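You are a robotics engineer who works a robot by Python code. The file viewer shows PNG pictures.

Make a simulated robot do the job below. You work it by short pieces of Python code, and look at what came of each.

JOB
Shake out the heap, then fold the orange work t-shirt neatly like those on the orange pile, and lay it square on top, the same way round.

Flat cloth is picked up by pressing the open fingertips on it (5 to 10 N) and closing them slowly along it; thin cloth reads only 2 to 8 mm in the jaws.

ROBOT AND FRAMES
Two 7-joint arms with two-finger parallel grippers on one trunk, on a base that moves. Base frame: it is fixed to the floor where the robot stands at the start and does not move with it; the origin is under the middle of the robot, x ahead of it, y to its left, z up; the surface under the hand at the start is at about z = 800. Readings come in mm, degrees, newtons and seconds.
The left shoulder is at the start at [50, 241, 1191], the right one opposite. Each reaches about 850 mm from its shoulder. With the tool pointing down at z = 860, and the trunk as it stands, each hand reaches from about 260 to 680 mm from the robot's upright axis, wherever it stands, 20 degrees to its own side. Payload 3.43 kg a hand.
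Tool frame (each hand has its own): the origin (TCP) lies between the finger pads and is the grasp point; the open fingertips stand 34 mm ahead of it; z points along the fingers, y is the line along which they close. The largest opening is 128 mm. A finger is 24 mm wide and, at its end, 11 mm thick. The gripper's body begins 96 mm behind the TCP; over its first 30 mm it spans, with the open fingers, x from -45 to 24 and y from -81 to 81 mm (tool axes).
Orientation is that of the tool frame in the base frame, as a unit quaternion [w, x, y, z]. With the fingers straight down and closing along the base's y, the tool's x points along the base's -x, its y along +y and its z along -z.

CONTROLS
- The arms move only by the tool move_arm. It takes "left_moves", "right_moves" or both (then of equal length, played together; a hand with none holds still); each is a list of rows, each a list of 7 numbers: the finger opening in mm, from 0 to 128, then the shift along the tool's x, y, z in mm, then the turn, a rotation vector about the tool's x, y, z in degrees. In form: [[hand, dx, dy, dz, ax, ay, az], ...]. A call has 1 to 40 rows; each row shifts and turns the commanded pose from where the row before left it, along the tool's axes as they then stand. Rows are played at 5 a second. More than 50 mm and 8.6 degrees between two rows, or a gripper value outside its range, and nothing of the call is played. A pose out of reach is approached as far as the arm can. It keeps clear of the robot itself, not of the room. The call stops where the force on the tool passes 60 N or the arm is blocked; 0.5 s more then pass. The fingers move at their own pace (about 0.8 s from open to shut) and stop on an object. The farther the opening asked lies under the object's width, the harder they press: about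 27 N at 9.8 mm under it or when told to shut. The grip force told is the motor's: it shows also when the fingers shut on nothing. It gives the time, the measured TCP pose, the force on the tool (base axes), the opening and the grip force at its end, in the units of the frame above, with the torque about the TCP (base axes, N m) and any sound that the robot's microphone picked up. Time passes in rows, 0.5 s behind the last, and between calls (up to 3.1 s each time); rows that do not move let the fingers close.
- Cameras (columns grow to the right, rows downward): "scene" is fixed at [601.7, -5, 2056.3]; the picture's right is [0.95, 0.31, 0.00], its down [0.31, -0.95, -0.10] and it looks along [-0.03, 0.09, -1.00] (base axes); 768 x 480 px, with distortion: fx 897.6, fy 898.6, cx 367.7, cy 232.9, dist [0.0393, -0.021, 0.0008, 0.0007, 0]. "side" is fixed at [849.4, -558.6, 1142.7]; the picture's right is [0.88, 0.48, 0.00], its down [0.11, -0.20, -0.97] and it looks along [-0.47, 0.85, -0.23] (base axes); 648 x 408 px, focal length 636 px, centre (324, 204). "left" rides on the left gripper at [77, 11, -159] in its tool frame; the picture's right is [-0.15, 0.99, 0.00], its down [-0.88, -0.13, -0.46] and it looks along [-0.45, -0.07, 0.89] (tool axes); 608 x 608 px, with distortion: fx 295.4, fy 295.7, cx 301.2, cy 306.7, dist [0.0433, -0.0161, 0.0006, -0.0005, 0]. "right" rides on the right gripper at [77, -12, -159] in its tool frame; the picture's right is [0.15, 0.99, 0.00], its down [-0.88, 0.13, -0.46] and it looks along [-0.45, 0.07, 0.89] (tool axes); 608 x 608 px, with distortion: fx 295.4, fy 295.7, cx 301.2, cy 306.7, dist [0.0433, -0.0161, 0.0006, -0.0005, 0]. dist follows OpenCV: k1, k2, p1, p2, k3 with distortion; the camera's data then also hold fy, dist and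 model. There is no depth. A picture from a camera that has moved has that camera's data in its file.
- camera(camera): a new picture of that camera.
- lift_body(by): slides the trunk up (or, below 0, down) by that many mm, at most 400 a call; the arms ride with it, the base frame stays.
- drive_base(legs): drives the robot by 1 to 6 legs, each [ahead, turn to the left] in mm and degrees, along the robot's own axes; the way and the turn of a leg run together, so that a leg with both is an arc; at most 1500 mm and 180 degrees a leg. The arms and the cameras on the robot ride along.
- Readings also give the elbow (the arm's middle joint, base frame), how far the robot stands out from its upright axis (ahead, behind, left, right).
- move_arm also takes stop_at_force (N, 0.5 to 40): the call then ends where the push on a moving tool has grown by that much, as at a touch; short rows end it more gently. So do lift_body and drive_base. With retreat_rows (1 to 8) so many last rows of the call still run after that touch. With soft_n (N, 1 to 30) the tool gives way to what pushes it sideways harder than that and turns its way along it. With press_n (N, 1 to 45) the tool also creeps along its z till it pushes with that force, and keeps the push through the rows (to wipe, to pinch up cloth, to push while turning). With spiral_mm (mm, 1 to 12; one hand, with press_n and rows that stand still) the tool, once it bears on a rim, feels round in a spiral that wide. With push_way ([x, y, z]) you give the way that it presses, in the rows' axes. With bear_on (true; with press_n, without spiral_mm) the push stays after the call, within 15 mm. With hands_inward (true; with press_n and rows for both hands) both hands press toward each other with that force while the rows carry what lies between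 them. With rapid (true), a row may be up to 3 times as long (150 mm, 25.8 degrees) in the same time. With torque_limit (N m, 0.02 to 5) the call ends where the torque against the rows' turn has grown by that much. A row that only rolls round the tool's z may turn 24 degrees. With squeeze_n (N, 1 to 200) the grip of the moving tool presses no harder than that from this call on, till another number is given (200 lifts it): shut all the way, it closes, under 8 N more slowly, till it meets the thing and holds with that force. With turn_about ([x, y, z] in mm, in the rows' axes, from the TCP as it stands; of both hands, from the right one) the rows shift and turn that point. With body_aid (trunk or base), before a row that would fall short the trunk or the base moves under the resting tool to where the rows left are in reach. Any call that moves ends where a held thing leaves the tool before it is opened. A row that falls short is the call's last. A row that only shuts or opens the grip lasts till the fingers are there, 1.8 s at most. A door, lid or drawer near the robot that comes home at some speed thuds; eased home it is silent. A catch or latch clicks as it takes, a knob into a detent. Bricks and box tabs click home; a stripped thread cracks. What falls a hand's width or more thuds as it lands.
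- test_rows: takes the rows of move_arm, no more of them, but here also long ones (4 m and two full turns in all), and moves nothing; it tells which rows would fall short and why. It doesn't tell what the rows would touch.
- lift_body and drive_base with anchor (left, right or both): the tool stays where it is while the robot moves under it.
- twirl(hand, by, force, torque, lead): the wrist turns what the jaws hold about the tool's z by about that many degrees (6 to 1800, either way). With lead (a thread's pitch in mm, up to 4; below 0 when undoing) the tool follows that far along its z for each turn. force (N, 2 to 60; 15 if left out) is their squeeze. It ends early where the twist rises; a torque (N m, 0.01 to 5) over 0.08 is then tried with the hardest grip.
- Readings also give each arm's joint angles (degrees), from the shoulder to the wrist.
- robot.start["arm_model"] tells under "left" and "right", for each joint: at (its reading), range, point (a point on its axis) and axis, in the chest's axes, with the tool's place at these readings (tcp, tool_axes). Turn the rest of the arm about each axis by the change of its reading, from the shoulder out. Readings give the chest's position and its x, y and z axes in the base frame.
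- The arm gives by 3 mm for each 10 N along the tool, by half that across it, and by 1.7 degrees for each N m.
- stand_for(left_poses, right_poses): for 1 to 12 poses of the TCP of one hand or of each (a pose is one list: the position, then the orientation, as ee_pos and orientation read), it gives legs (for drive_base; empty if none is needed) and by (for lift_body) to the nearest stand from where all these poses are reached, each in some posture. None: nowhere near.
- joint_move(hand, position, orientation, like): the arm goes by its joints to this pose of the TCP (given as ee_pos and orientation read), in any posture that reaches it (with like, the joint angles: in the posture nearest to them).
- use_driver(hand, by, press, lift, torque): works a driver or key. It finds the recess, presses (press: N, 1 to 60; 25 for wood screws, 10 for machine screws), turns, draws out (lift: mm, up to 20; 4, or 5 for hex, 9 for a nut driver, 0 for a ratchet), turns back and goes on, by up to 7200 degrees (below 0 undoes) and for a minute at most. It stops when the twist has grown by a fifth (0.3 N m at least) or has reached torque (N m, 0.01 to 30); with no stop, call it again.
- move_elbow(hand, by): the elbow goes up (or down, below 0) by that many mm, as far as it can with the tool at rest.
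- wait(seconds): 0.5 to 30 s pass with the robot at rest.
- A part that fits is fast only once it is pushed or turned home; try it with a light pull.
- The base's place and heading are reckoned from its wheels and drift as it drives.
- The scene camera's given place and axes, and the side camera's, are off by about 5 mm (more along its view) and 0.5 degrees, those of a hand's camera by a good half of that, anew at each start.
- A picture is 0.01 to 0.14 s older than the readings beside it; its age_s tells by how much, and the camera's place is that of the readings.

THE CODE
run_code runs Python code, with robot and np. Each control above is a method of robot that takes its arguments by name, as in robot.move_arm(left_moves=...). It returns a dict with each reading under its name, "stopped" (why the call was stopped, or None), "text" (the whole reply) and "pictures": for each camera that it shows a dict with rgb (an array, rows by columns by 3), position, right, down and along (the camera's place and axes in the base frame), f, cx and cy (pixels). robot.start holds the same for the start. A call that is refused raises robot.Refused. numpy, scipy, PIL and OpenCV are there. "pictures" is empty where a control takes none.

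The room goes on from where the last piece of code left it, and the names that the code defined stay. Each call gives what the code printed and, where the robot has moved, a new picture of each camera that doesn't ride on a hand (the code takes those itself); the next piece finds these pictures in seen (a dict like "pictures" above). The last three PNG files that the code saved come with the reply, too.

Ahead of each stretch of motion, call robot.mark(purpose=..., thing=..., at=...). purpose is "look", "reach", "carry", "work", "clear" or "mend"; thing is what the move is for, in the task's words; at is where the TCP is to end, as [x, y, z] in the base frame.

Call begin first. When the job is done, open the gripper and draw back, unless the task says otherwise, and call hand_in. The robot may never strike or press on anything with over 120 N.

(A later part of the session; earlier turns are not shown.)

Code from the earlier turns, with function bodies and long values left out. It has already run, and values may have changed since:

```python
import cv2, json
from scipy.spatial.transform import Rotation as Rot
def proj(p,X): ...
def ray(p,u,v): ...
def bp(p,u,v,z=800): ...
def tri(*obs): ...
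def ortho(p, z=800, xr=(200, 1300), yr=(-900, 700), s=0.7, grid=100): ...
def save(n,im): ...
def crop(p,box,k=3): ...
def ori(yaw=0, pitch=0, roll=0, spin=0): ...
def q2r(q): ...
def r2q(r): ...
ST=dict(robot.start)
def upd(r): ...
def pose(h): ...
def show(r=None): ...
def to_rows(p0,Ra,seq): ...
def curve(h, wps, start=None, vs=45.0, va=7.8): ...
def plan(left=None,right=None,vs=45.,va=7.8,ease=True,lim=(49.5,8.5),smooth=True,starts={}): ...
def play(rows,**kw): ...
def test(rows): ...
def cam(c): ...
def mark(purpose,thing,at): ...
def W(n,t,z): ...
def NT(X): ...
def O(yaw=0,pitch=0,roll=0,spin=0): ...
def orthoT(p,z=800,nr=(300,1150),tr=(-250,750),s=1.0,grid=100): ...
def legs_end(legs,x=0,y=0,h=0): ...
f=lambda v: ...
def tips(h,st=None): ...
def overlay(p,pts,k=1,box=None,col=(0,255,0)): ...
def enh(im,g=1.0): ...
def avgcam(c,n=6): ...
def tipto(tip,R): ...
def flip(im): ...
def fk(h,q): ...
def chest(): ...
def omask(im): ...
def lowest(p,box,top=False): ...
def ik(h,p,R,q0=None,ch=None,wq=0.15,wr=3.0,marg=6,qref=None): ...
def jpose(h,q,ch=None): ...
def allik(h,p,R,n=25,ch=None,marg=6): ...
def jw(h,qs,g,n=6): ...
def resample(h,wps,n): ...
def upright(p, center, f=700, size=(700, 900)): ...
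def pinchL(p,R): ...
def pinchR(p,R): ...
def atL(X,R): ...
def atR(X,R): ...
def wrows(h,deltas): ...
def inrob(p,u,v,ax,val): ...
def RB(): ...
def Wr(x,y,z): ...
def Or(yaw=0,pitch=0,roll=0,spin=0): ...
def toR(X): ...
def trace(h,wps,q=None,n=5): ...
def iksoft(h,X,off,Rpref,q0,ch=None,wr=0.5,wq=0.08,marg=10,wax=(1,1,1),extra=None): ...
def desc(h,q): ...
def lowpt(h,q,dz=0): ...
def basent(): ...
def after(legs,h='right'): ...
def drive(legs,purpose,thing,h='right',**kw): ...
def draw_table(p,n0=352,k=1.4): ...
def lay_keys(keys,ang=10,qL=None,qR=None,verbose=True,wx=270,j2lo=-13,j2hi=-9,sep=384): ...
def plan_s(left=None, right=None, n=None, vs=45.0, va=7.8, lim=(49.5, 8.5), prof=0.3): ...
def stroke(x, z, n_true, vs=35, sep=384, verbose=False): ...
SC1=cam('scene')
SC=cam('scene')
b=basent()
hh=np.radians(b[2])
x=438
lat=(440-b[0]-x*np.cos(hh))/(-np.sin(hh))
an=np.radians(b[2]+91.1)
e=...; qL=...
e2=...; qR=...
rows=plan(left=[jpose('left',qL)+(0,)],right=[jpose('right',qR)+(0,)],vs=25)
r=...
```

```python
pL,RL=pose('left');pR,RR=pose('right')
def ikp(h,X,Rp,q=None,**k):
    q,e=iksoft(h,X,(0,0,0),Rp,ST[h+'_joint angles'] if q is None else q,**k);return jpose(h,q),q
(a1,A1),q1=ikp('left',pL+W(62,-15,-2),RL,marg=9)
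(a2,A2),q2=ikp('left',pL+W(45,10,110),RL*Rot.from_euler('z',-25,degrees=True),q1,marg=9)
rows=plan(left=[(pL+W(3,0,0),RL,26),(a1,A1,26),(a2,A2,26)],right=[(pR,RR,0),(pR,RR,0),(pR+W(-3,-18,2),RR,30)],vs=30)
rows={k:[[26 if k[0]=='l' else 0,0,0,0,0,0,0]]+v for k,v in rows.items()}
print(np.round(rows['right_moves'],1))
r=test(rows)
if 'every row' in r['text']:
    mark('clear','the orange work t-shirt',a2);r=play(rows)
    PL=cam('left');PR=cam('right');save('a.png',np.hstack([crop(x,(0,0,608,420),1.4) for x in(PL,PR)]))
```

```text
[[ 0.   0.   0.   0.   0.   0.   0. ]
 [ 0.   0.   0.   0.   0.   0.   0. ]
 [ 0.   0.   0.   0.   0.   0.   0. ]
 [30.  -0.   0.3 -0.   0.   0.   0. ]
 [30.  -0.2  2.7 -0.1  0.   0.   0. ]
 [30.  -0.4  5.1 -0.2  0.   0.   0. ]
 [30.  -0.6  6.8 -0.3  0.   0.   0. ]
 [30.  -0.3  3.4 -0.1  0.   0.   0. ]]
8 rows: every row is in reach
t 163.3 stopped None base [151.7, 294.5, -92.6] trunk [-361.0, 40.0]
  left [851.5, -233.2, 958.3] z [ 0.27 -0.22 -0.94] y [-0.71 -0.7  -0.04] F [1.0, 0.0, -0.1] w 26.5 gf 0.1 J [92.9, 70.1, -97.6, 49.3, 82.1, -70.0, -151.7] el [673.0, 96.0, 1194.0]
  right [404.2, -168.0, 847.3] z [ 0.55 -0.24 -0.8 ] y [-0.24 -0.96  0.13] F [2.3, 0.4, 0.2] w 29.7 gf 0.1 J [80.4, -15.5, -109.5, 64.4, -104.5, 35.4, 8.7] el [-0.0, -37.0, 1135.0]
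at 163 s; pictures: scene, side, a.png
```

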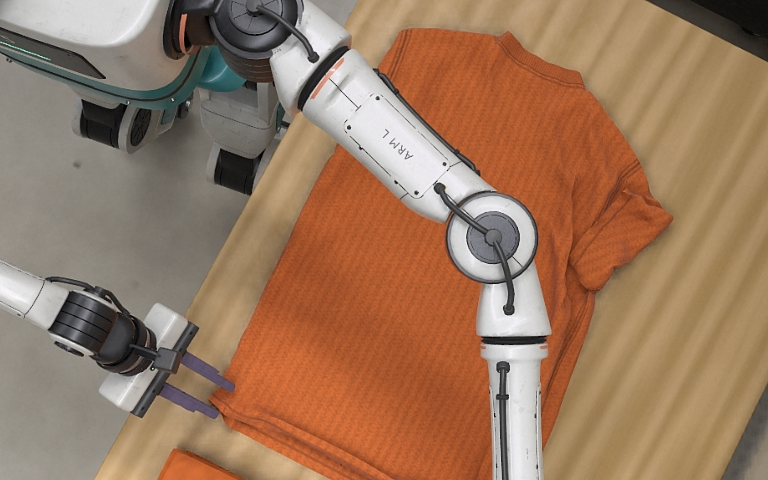

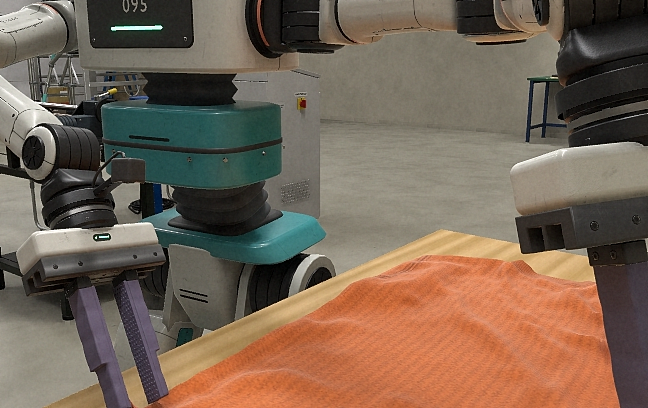

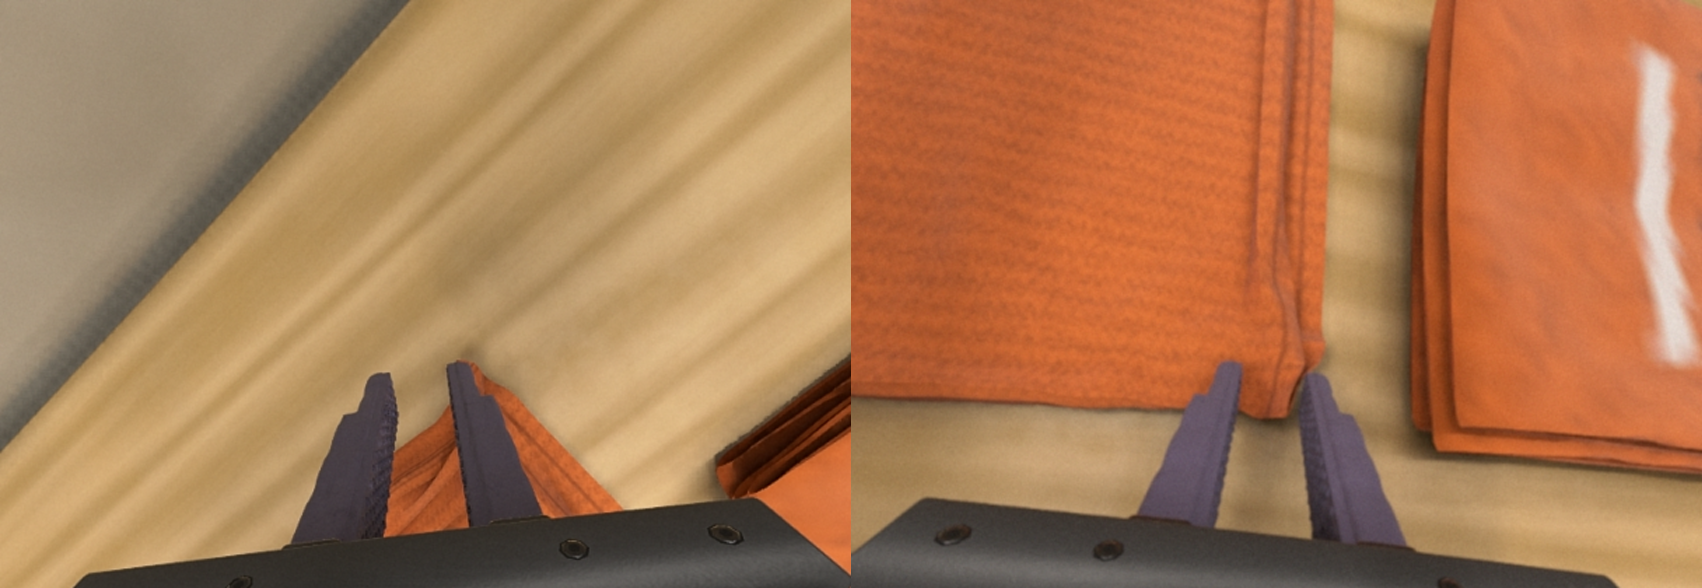

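```python
for h,y in(('left',285),('right',-285)):
    for yaw in(-90,90):
        for x in (330,520):
            print(h,yaw,x,[q.round().astype(int).tolist() for q in allik(h,Wr(x,y,850),Or(yaw,0),n=10)])
```

```text
left -90 330 [[81, 70, -103, 128, 74, -76, -30], [84, 70, -107, 128, -105, 74, 151]]
left -90 520 [[103, 38, -132, 83, -73, 59, 126], [73, 46, -84, 83, 79, -83, -53]]
left 90 330 [[94, 69, -117, 128, -104, 71, -28], [77, 71, -99, 128, 74, -77, 150]]
left 90 520 [[102, 40, -129, 83, -76, 61, -53], [76, 46, -88, 83, 82, -81, 128]]
right -90 330 [[101, 67, -125, 128, -103, 68, -28], [73, 71, -93, 128, 73, -78, 149]]
right -90 520 [[100, 41, -126, 83, -78, 62, -53], [72, 46, -82, 83, 78, -84, 127]]
right 90 330 [[90, 69, -113, 128, 75, -72, -29], [87, 70, -110, 128, -105, 73, 151], [-50, 139, 14, 128, 88, -37, -22]]
right 90 520 [[84, 45, -100, 83, 88, -75, -52], [108, 34, -141, 83, -66, 54, 124]]
at 163 s; pictures: none, as the robot has not moved
```

```python
pR,RR=pose('right')
Lw=[(Wr(470,600,1020),Or(-110,10),50),(Wr(400,470,1050),Or(-95,0),50),(Wr(340,380,1060),Or(-90,0),50)]
Rw=[(pR+W(-25,0,90),RR,50),(Wr(380,0,1030),Or(-90,0,12),50),(Wr(340,-310,1060),Or(-90,0),50)]
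rows=plan(left=Lw,right=Rw,vs=46);r=test(rows)
b=basent();print(b)
from scipy.optimize import fsolve
f=lambda v: np.array(legs_end([[v[0],0],[v[1],-1.1-b[2]]],b[0],b[1],b[2])[:2])-[125,205]
v=fsolve(f,[80,20]);print(v)
```

```text
22 rows: every row is in reach
[ 98.91833207 316.16183132 -82.72      ]
[99.92231701 19.65253666]
at 164 s; pictures: scene, side
```

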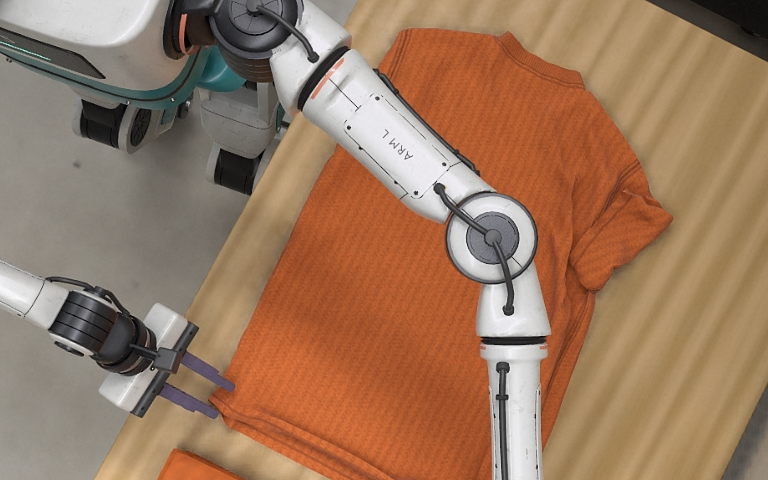

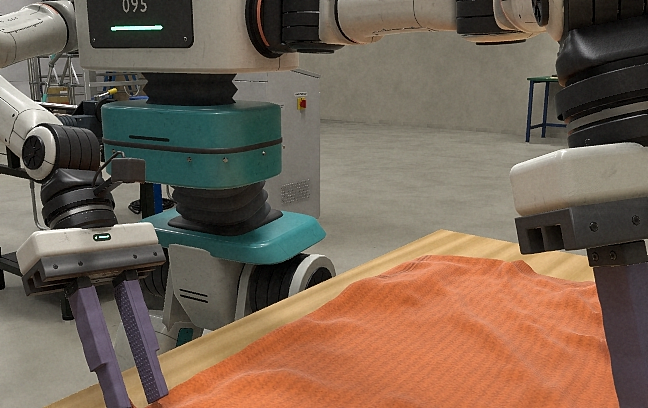

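```python
mark('clear','the orange work t-shirt',Rw[-1][0]);r=play(rows)
r=drive([[95,0],[20,80.5]],'reach','near side of the t-shirt')
SC=avgcam('scene',4);PL=avgcam('left',4);PR=avgcam('right',4)
save('o1.png',orthoT(SC,803,(300,1150),(-250,720),1.1))
save('o2.png',np.vstack([orthoT(x,803,(300,900),(-450,800),0.9) for x in(PL,PR)]))
```

```text
t 169.0 stopped None base [151.7, 294.5, -92.6] trunk [-361.0, 40.0]
  left [519.8, -63.3, 1059.5] z [ 0.    0.01 -1.  ] y [-0.05 -1.   -0.01] F [-0.4, 1.2, 1.6] w 50.5 gf 0.1 J [109.0, 82.6, -89.0, 119.9, 102.6, -106.1, -51.1] el [697.0, 163.0, 1210.0]
  right [-169.3, -32.5, 1061.0] z [-0.  0. -1.] y [-0.04 -1.    0.  ] F [1.9, -0.8, -2.3] w 49.7 gf 0.0 J [122.6, 72.8, -103.9, 124.8, -72.4, 98.9, -38.0] el [-382.0, 174.0, 1245.0]
t 173.7 stopped None base [163.8, 188.4, -9.6] trunk [-361.0, 40.0]
  left [561.3, 504.2, 1058.6] z [ 0.  0. -1.] y [ 0.99 -0.17  0.  ] F [-0.3, 0.0, 0.6] w 50.5 gf 0.0 J [108.8, 82.9, -88.8, 120.6, 102.4, -105.8, -50.8] el [358.0, 708.0, 1209.0]
  right [448.6, -175.9, 1060.8] z [-0. -0. -1.] y [ 0.99 -0.16 -0.  ] F [0.1, 3.5, 0.1] w 49.7 gf 0.0 J [122.4, 72.7, -103.8, 124.6, -72.3, 99.0, -38.1] el [219.0, -361.0, 1245.0]
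base n,t,h [129.  213.7   0.3]
at 174 s; pictures: scene, side, o1.png, o2.png
```

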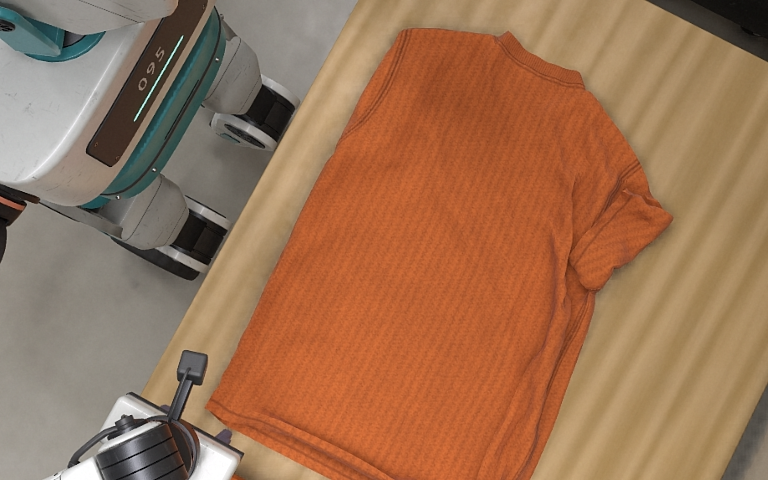

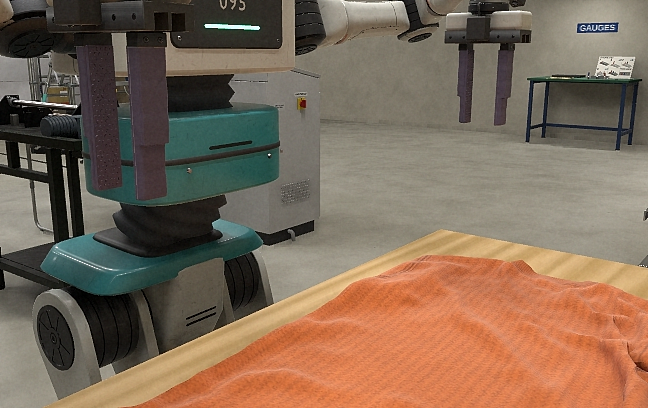

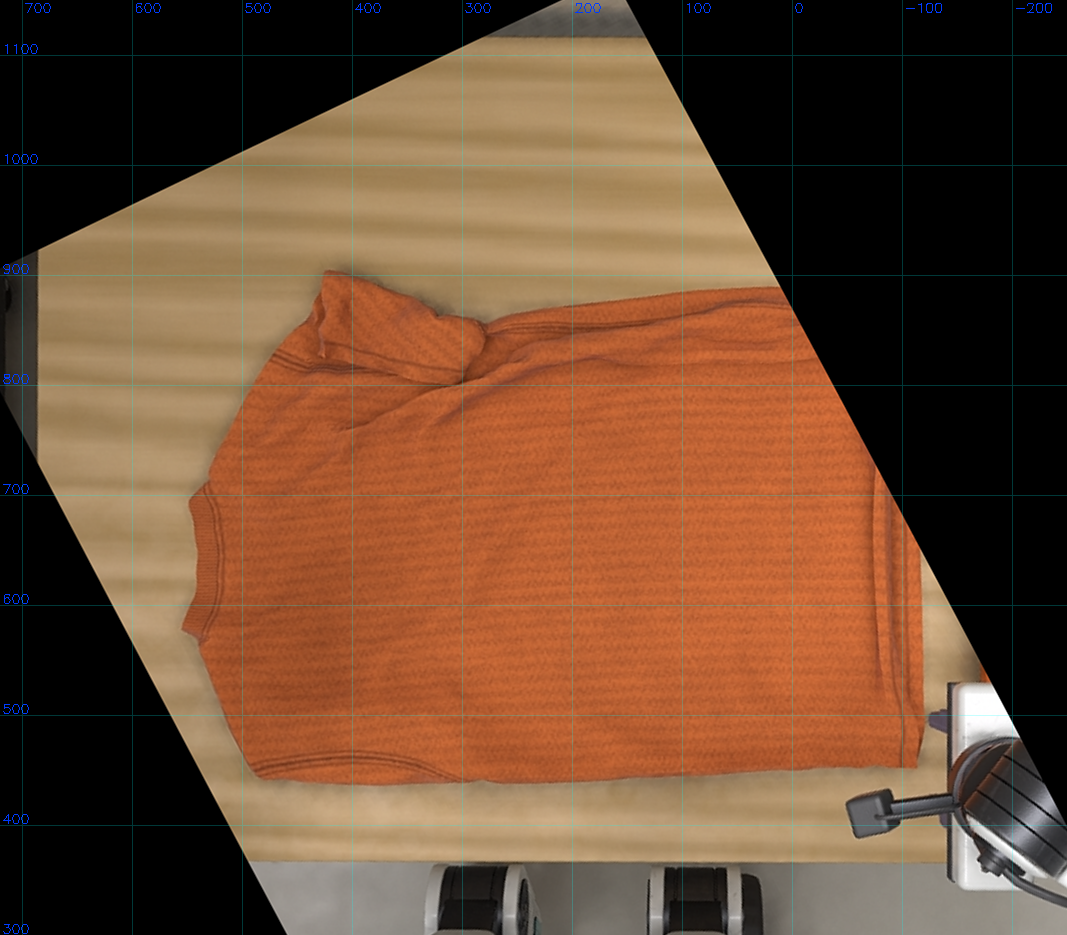

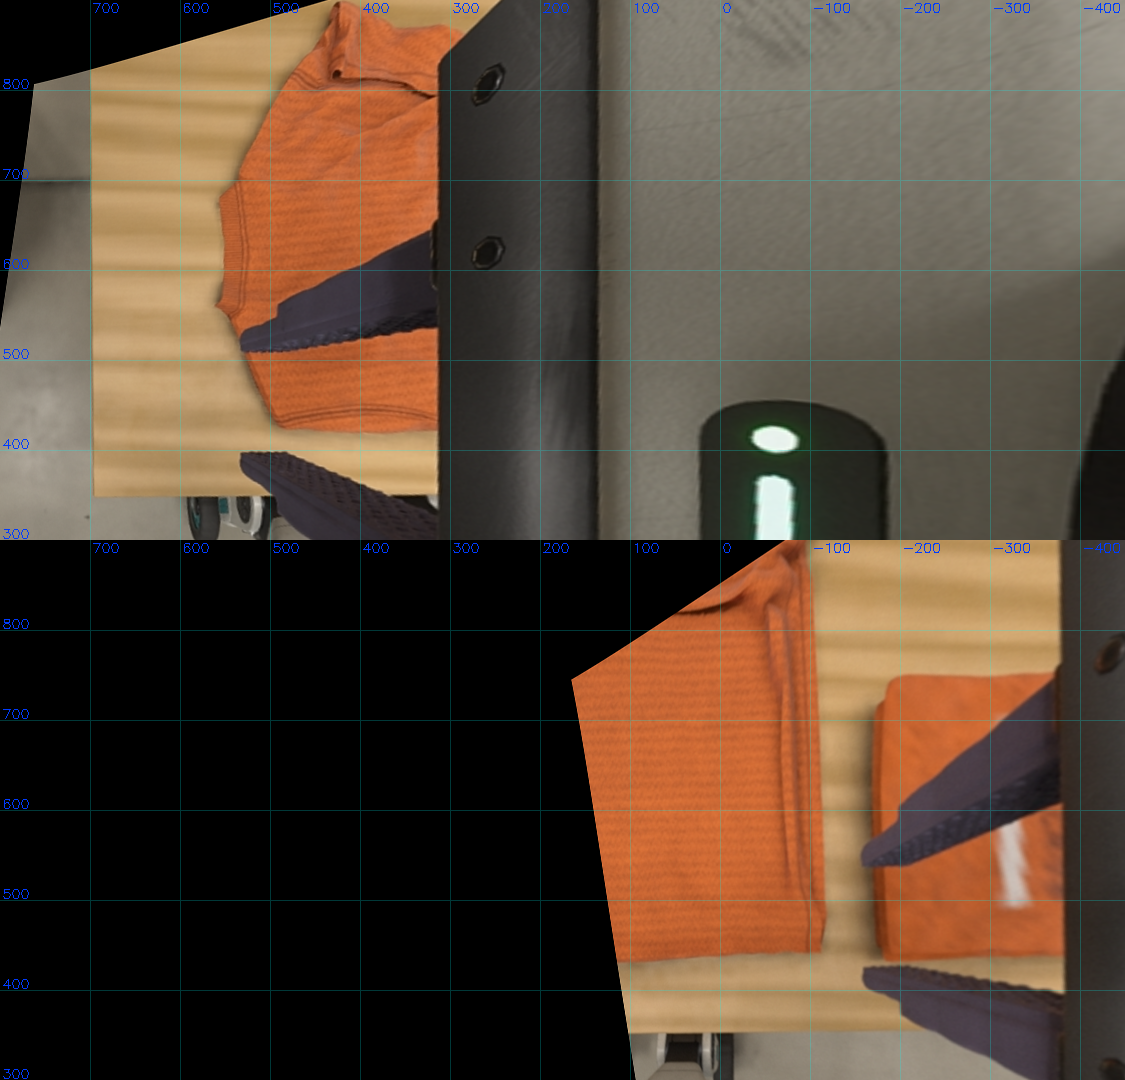

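```python
OFF=np.array([-13.,3.])
def fix(p):
    q=dict(p);q['position']=p['position']+W(OFF[0],OFF[1],0);return q
SD=avgcam('side',8);SC=avgcam('scene',8);PL=avgcam('left',6)
def stretch(im,m=None,sig=1.0):
    g=cv2.GaussianBlur(im.astype(np.float32)[...,0],(0,0),sig);m=omask(im) if m is None else m
    lo,hi=np.percentile(g[m],[1,99]);return cv2.cvtColor((np.clip((g-lo)/(hi-lo),0,1)*255).astype(np.uint8),cv2.COLOR_GRAY2RGB)
save('a.png',stretch(crop(SD,(280,230,648,380),3.5),sig=3))
save('b.png',np.hstack([stretch(orthoT(x,803,(380,720),(220,580),2.2,0),sig=3) for x in(fix(SC),PL)]))
```

```text
at 174 s; pictures: a.png, b.png
```

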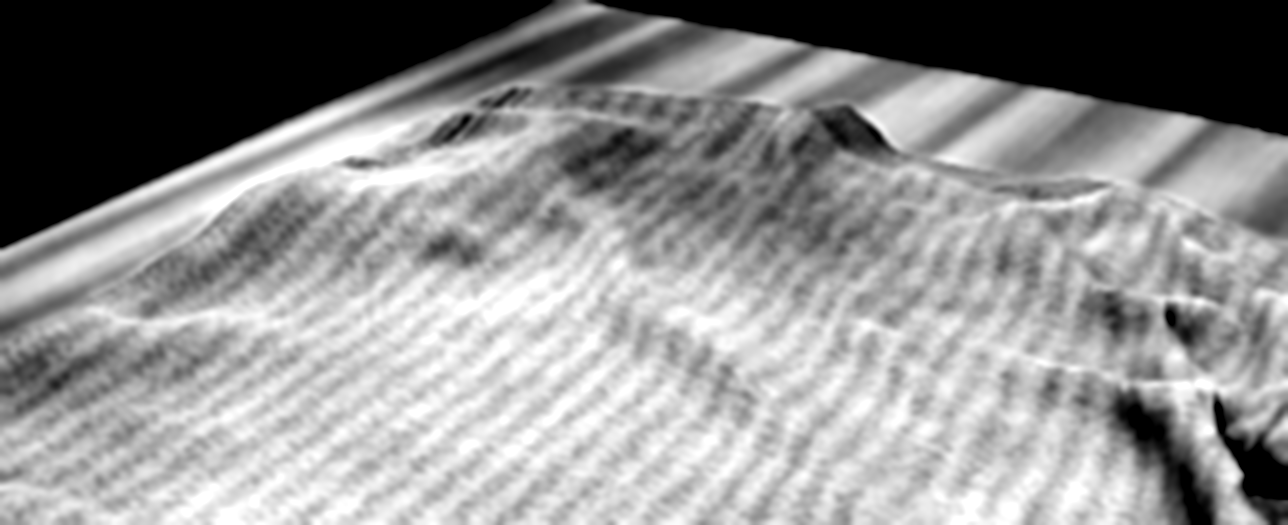

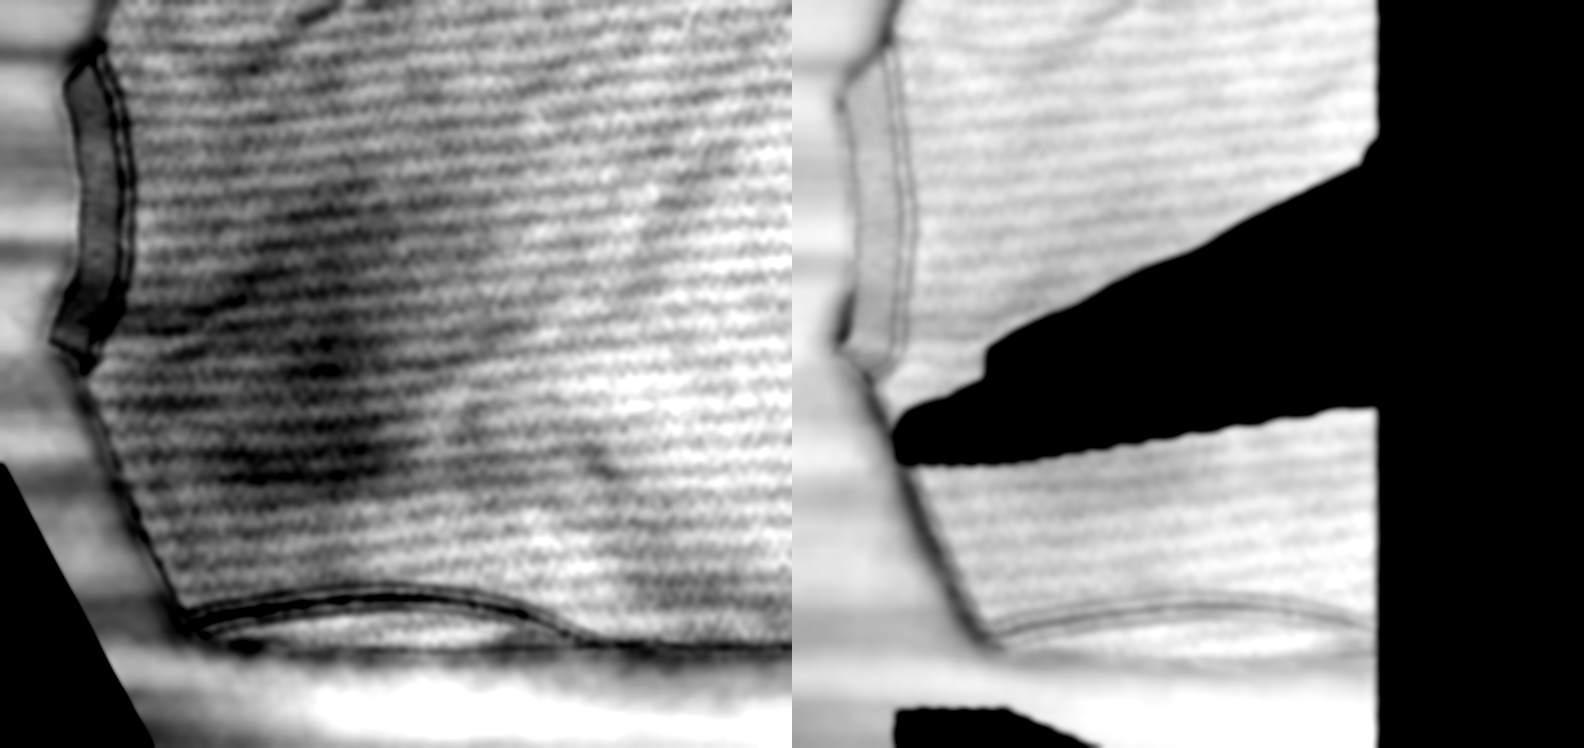

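```python
R=O(-90,0);tg=W(446,462,800+34+32)
rows=plan(left=[(W(452,490,960),R,56),(tg,R,56)],right=[(W(460,0,1040),O(-70,5),50),(W(440,130,1000),O(-50,12),50)],vs=44);
rows=plan(left=[(W(452,490,960),R,56),(tg,R,56)],vs=44);r=test(rows)
mark('reach','near shoulder of the t-shirt',W(446,462,840));r=play(rows)
PL=avgcam('left',3)
save('a.png',enh(crop(PL,(130,100,480,400),3)))
save('o1.png',orthoT(PL,815,(380,560),(400,580),4,20))
```

```text
7 rows: every row is in reach
t 176.1 stopped None base [163.8, 188.4, -9.6] trunk [-361.0, 40.0]
  left [519.5, 379.3, 865.8] z [ 0.  0. -1.] y [ 0.99 -0.17  0.  ] F [-0.4, -0.6, 0.8] w 56.6 gf 0.0 J [84.8, 65.1, -104.4, 132.3, 75.2, -77.5, -21.1] el [443.0, 661.0, 1172.0]
  right [448.5, -175.7, 1060.8] z [-0. -0. -1.] y [ 0.99 -0.16 -0.  ] F [0.2, 3.0, 0.3] w 49.7 gf 0.0 J [122.4, 72.7, -103.9, 124.6, -72.3, 98.9, -38.1] el [219.0, -361.0, 1245.0]
at 176 s; pictures: scene, side, a.png, o1.png
```

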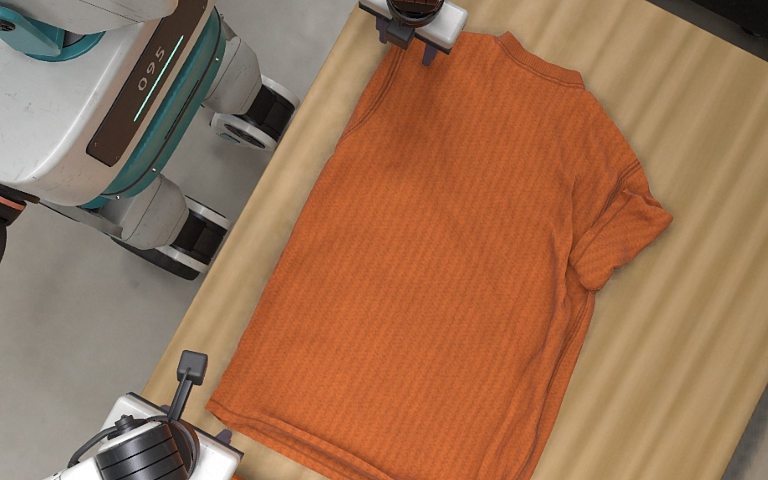

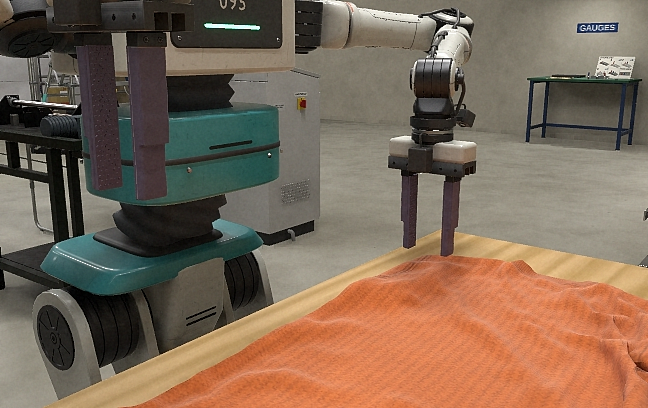

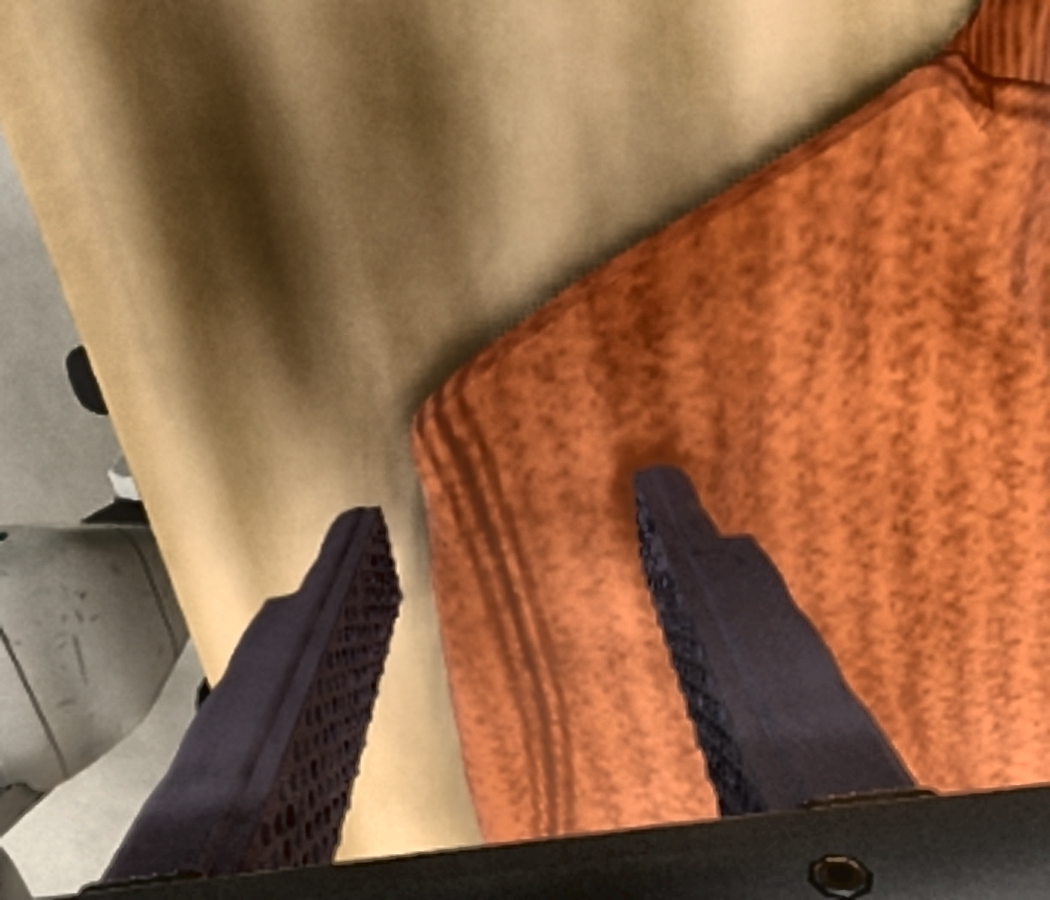

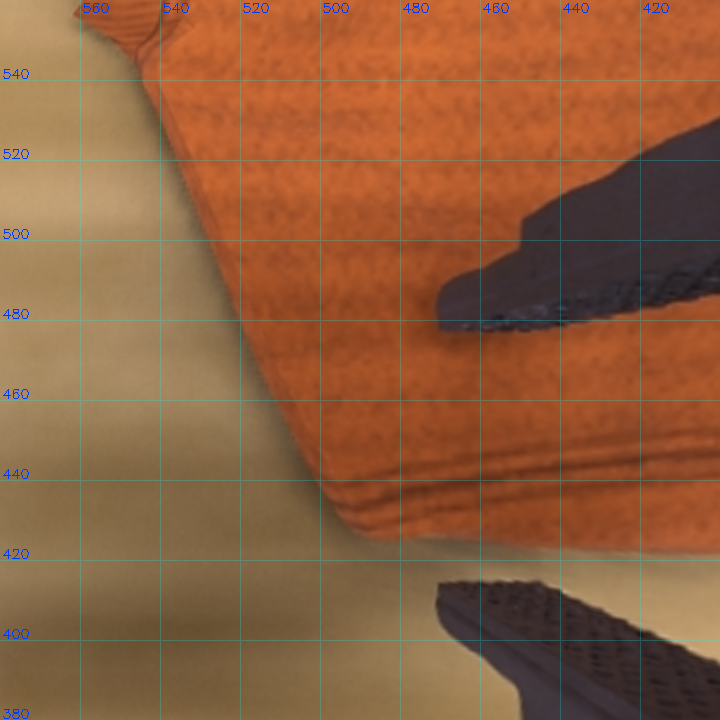

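```python
mark('reach','near shoulder of the t-shirt',W(446,471,840))
r=play({'left_moves':[[56,8,0,12,0,0,0],[56,0,0,8,0,0,0],[56,0,0,5,0,0,0],[56,0,0,4,0,0,0],[56,0,0,4,0,0,0]]},stop_at_force=5)
print(NT(pose('left')[0]))
r=play({'left_moves':[[g,0,0,0,0,0,0] for g in(56,46,36,26,16,0,0)]},press_n=6,squeeze_n=30)
print(NT(pose('left')[0]));print(r['text'][-400:])
PL=cam('left');save('a.png',enh(crop(PL,(130,100,480,400),3)))
```

```text
t 178.4 stopped stopped in row 5 (left hand): the force on the tool changed by as much as was asked; the commanded pose now lies on the row's line, as far along as the tool got base [163.8, 188.4, -9.6] trunk [-361.0, 40.0]
  left [521.1, 386.9, 836.6] z [ 0.  0. -1.] y [ 0.99 -0.17  0.  ] F [-0.1, -0.5, 2.5] w 56.4 gf 0.1 J [80.9, 65.3, -106.2, 130.0, 70.7, -74.1, -22.2] el [440.0, 663.0, 1161.0]
  right [448.3, -175.7, 1060.8] z [-0. -0. -1.] y [ 0.99 -0.16 -0.  ] F [0.5, 2.0, -0.5] w 49.7 gf 0.1 J [122.4, 72.7, -103.9, 124.6, -72.3, 98.9, -38.1] el [219.0, -361.0, 1245.0]
[446.98538987 470.57505378 836.6       ]
t 185.9 stopped None base [163.8, 188.4, -9.6] trunk [-361.0, 40.0]
  left [522.6, 386.2, 836.3] z [ 0. -0. -1.] y [ 0.99 -0.17  0.  ] F [2.7, 0.4, 5.6] w 8.4 gf 3.5 J [80.7, 65.3, -106.0, 129.7, 70.7, -73.9, -22.6] el [441.0, 662.0, 1161.0]
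  right [448.4, -175.9, 1060.8] z [-0. -0. -1.] y [ 0.99 -0.16 -0.  ] F [0.4, 2.0, -0.4] w 49.7 gf 0.3 J [122.4, 72.7, -103.9, 124.6, -72.3, 98.9, -38.1] el [219.0, -361.0, 1245.0]
[448.58325345 470.14281312 836.3       ]
 124.6, -72.3, 98.9, -38.1]
right_elbow: [219.0, -361.0, 1245.0]
left joints allow a turn about the tool's z of: [150.0, -200.0]
trunk travel left (down, up): [-361.0, 40.0]
robot x, y, heading: [163.8, 188.4, -9.6]
stands out: [410.0, 280.0, 580.0, 600.0]
chest position: [163.0, 187.1, 1190.1]
chest axes: [[0.986, -0.1668, 0.0001], [0.1668, 0.986, 0.0002], [-0.0002, -0.0002, 1.0]]
stops so far: 1
at 186 s; pictures: scene, side, a.png
```

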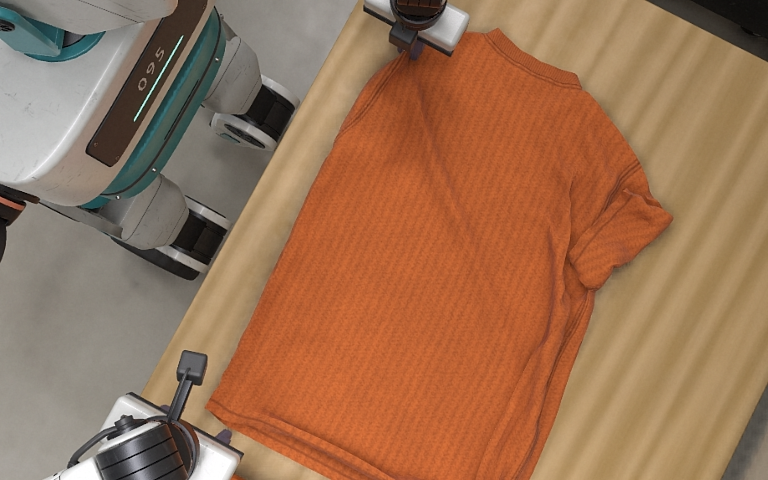

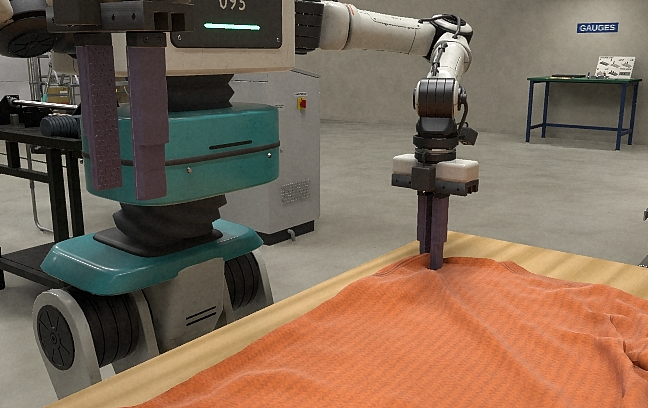

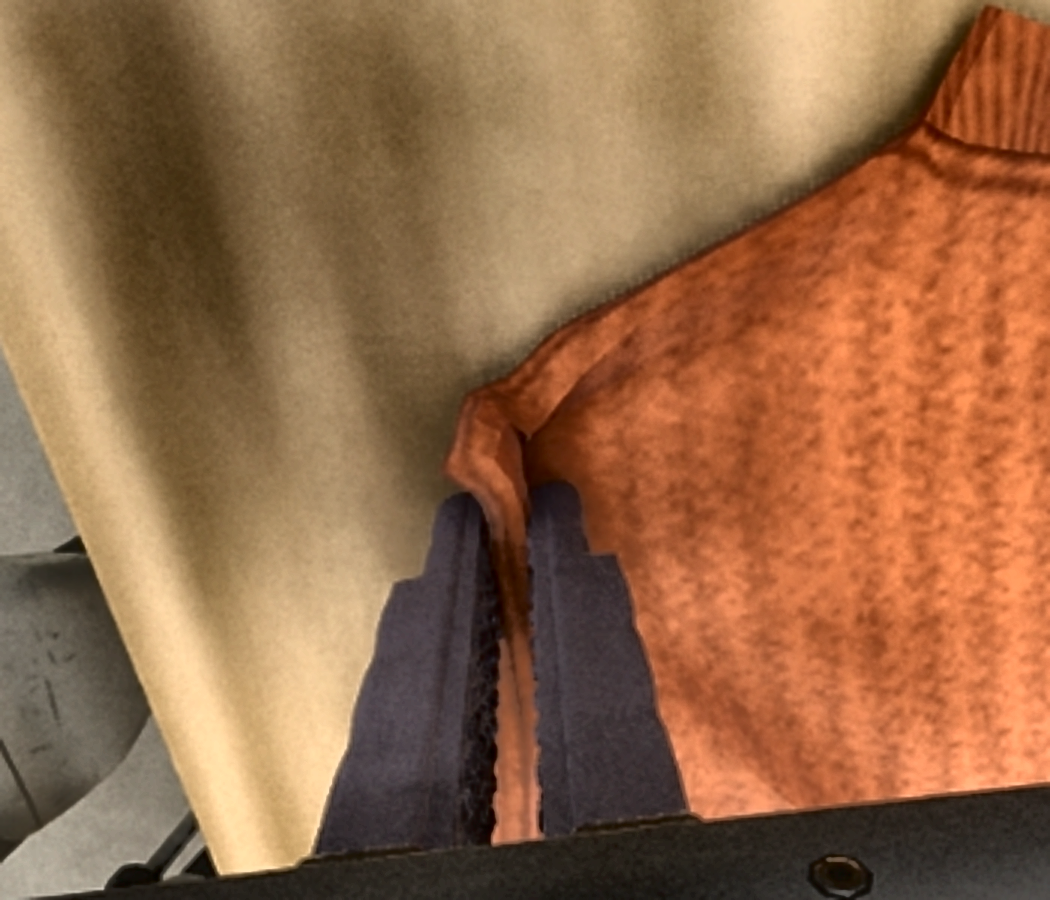

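```python
pL,RL=pose('left')
Lw=[(W(452,470,890),RL,0),(W(490,468,965),O(-90,5),0),(W(535,465,1015),O(-90,10),0)]
for tgR,oR in [(W(440,190,960),O(80,50,0,180)),(W(450,170,980),O(85,42,0,180))]:
    Rw=[(W(462,-40,1040),O(88,10,0,180),50),(W(450,80,1000),O(85,30,0,180),50),(tgR,oR,50)]
    rows=plan_s(left=Lw,right=Rw,vs=40,prof=0.2);r=test(rows)
    if 'every row' in r['text']: break
if 'every row' in r['text']:
    mark('work','pull out the near sleeve',Lw[-1][0]);r=play(rows)
    PL=cam('left');PR=cam('right');save('a.png',np.hstack([crop(x,(0,0,608,420),1.4) for x in(PL,PR)]))
```

```text
10 rows: every row is in reach
t 188.7 stopped None base [163.8, 188.4, -9.6] trunk [-361.0, 40.0]
  left [605.8, 366.8, 1012.4] z [-0.03 -0.17 -0.98] y [ 0.98 -0.17 -0.  ] F [-0.9, -1.0, -0.8] w 4.9 gf 24.2 J [99.0, 63.7, -90.2, 114.3, 103.2, -87.9, -39.4] el [449.0, 656.0, 1214.0]
  right [466.3, 112.1, 959.8] z [ 0.26  0.72 -0.64] y [ 0.94 -0.34 -0.  ] F [-0.7, -0.3, 1.3] w 49.7 gf 0.0 J [89.8, 56.9, -109.9, 140.2, -114.4, 27.6, 10.9] el [313.0, -336.0, 1182.0]
at 189 s; pictures: scene, side, a.png
```

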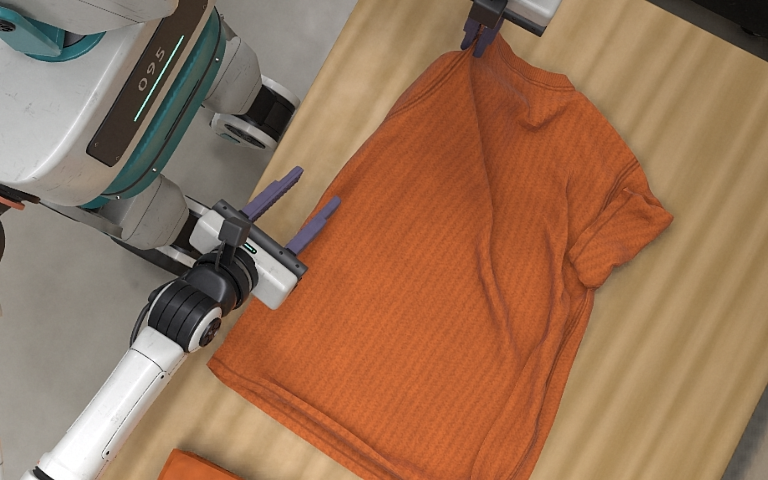

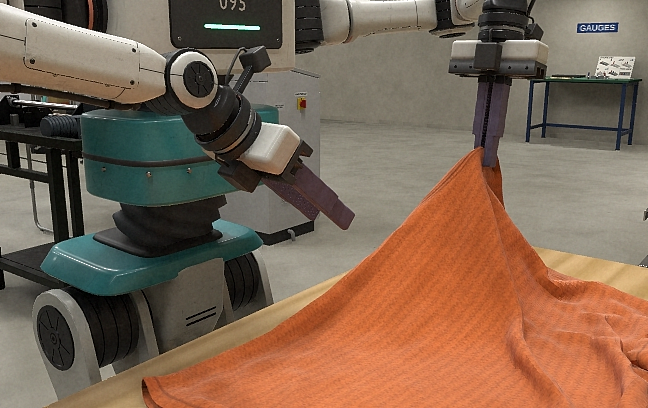

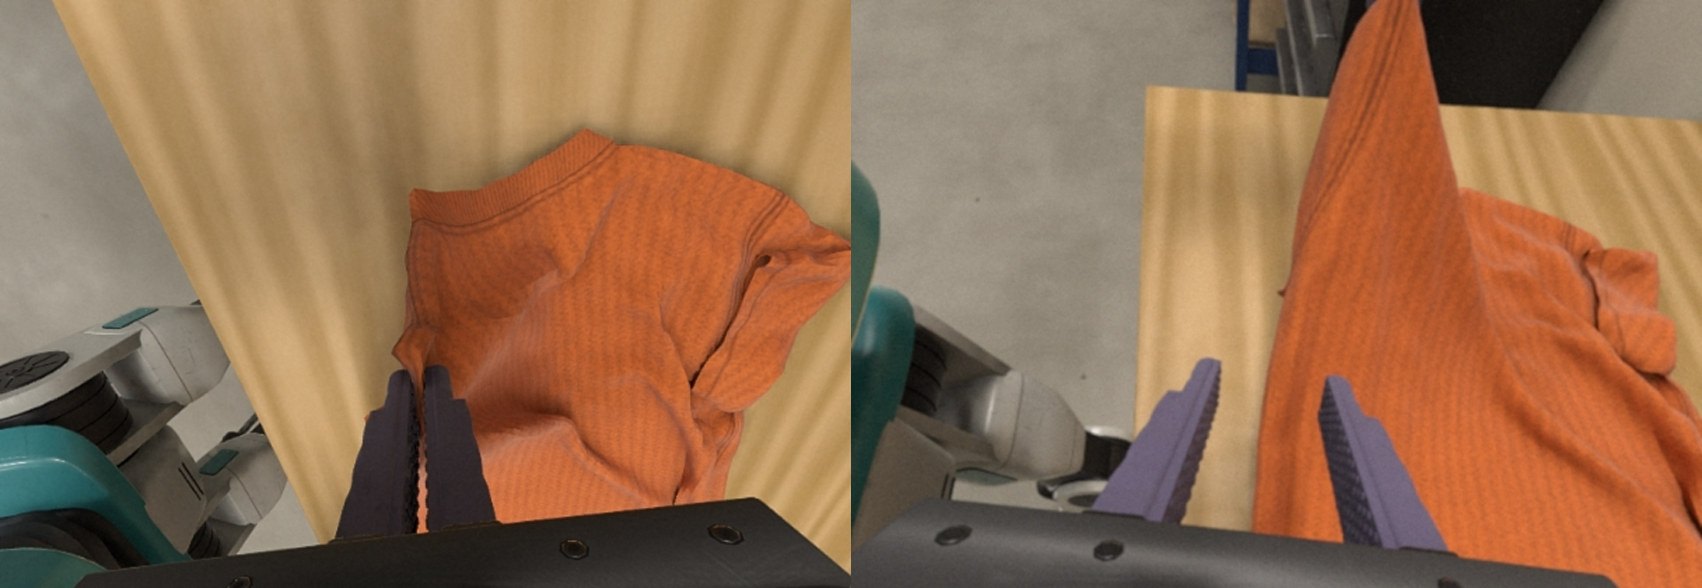

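```python
r=drive([[-125,0]],'reach','near sleeve of the t-shirt',h='left',anchor='left')
tgR=W(385,330,945)
for o in [(35,55,0,180),(40,50,0,180),(45,50,0,180)]:
    rows=plan(right=[(tgR,O(*o),50)]);r=test(rows)
    if 'every row' in r['text']: break
if 'every row' in r['text']:
    mark('reach','near sleeve of the t-shirt',tgR);r=play(rows)
    PR=avgcam('right',3);save('a.png',enh(crop(PR,(60,0,560,400),2.4)))
```

```text
t 191.9 stopped None base [43.9, 212.2, -9.5] trunk [-362.0, 39.0]
  left [608.8, 367.0, 1012.0] z [-0.03 -0.17 -0.98] y [ 0.98 -0.17 -0.  ] F [-1.7, 0.4, -1.2] w 4.9 gf 24.1 J [96.4, 45.9, -90.1, 81.6, 101.8, -89.4, -54.3] el [392.0, 605.0, 1217.0]
  right [346.1, 132.7, 960.0] z [ 0.26  0.72 -0.64] y [ 0.94 -0.34  0.  ] F [1.6, 1.1, 0.9] w 49.7 gf 0.1 J [89.5, 56.9, -110.0, 140.1, -114.7, 27.6, 10.9] el [193.0, -315.0, 1183.0]
base n,t,h [  6.8 216.6   0.4]
7 rows: every row is in reach
t 194.1 stopped None base [43.8, 212.2, -9.5] trunk [-362.0, 39.0]
  left [608.4, 366.9, 1012.1] z [-0.03 -0.17 -0.98] y [ 0.98 -0.17 -0.  ] F [-0.8, -0.5, -0.6] w 4.9 gf 24.3 J [96.3, 45.9, -90.1, 81.7, 101.8, -89.3, -54.2] el [392.0, 605.0, 1217.0]
  right [435.7, 259.5, 945.2] z [ 0.75  0.34 -0.57] y [ 0.42 -0.91  0.  ] F [-1.1, -1.4, -0.5] w 49.7 gf 0.0 J [85.4, 4.6, -110.6, 124.3, -162.4, 80.4, 100.7] el [356.0, -96.0, 1160.0]
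at 194 s; pictures: scene, side, a.png
```

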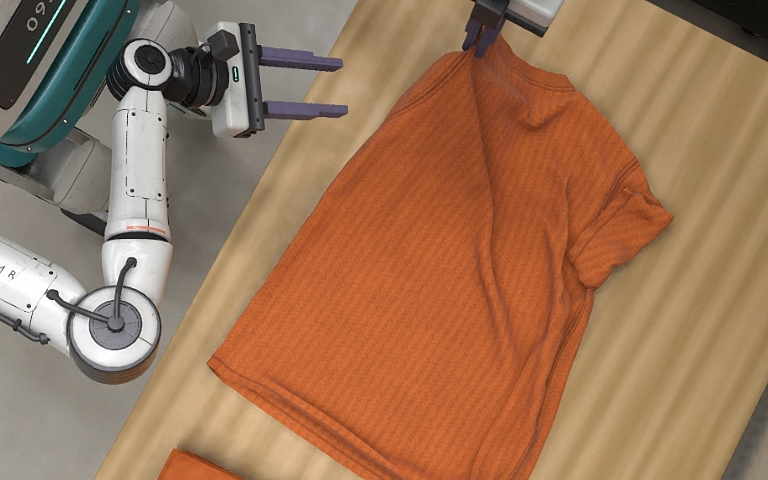

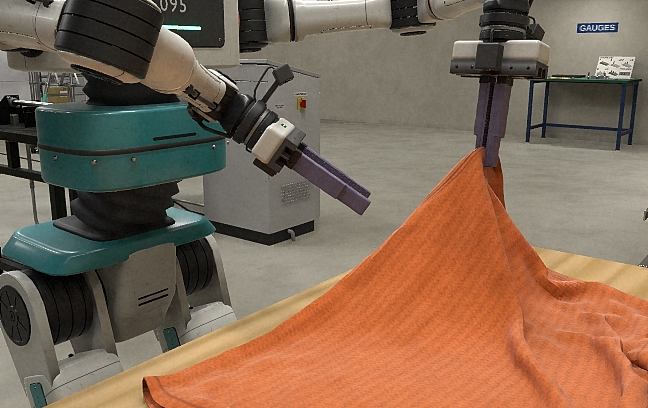

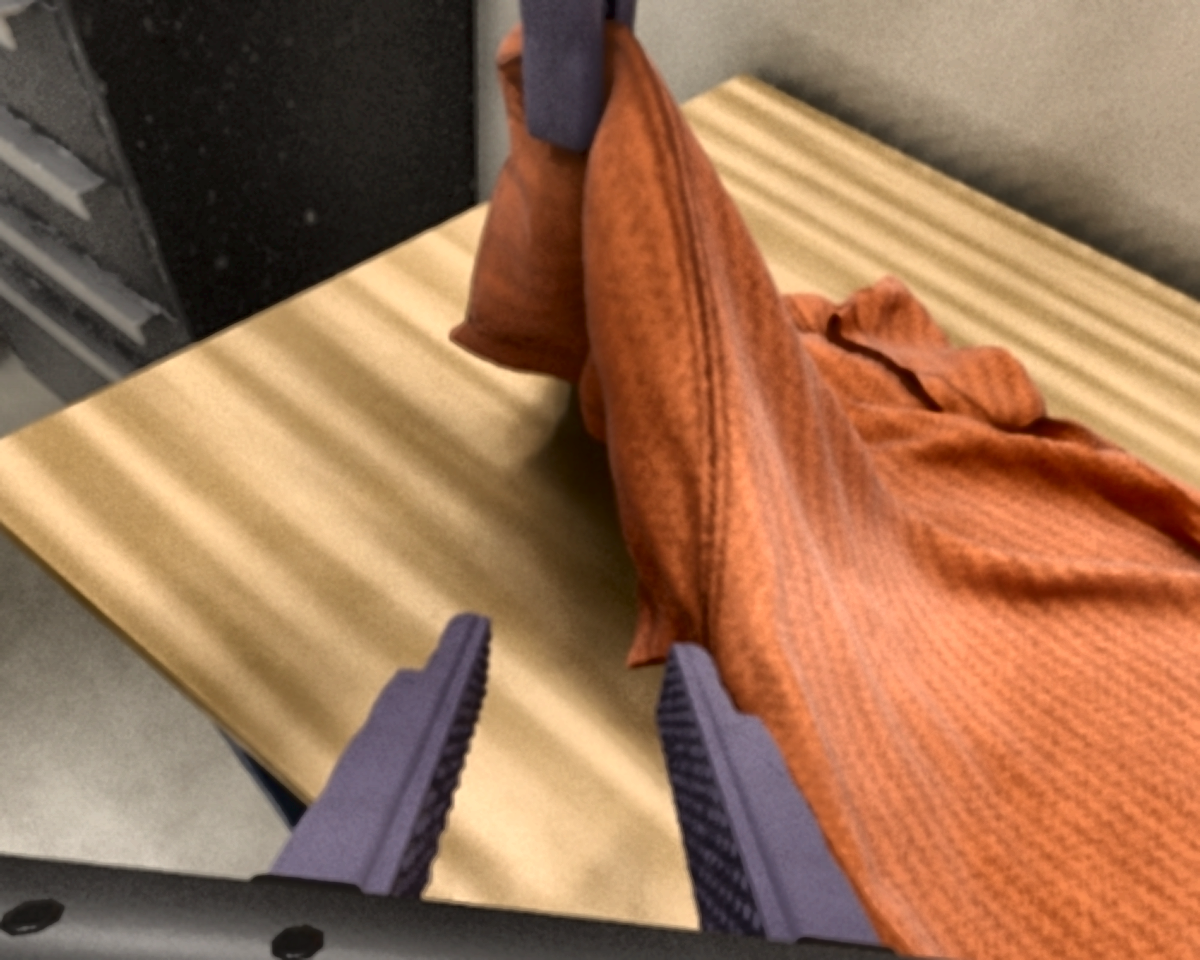

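```python
def fakecam(h,p,R):
    ref=robot.start['pictures'][h];p0=np.array(robot.start[h+'_ee_pos']);R0_=q2r(robot.start[h+'_orientation']);D=R*R0_.inv()
    q=dict(ref);q['position']=p+D.apply(ref['position']-p0)
    for k in('right','down','along'): q[k]=D.apply(ref[k])
    return q
old=fakecam('right',np.array([466.3,112.1,959.8]),O(80,50,0,180))
X,e=tri((old,307,209),(PR,322.5,277));print('corner',NT(X),e)
PRa=PR
tgR=W(415,345,885)
for o in [(30,66,0,0),(35,66,0,10),(40,66,0,20)]:
    rows=plan(right=[(W(395,335,930),O(35,58,0,95),50),(tgR,O(*o),50)],va=8.3);r=test(rows)
    if 'every row' in r['text']: break
if 'every row' in r['text']:
    mark('reach','near sleeve of the t-shirt',tgR);r=play(rows)
    PR=avgcam('right',3);U=upright(PR,W(520,400,860),900,(1000,800));save('a.png',enh(U['rgb']))
```

```text
corner [473.0778461  358.83452692 844.72219335] [np.float64(0.6807027361104797), np.float64(0.6807027361103454)]
23 rows: right hand would fall short: row 20, 21, 22, 23 (row 20: the arm would meet the robot's body; short by 4.0 mm and 7.0 degrees; another posture of the arm reaches the last pose; with body_aid the robot looks for a place from which the rows are in reach)
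22 rows: right hand would fall short: row 17, 18, 19, 20, 21, 22 (row 17: the arm would meet the robot's body; short by 5.0 mm and 8.0 degrees; another posture of the arm reaches the last pose; with body_aid the robot looks for a place from which the rows are in reach)
21 rows: right hand would fall short: row 14, 15, 16, 17, 18, 19, 20, 21 (row 14: the arm would meet the robot's body; short by 2.0 mm and 4.0 degrees; another posture of the arm reaches the last pose; with body_aid the robot looks for a place from which the rows are in reach)
at 194 s; pictures: scene, side
```

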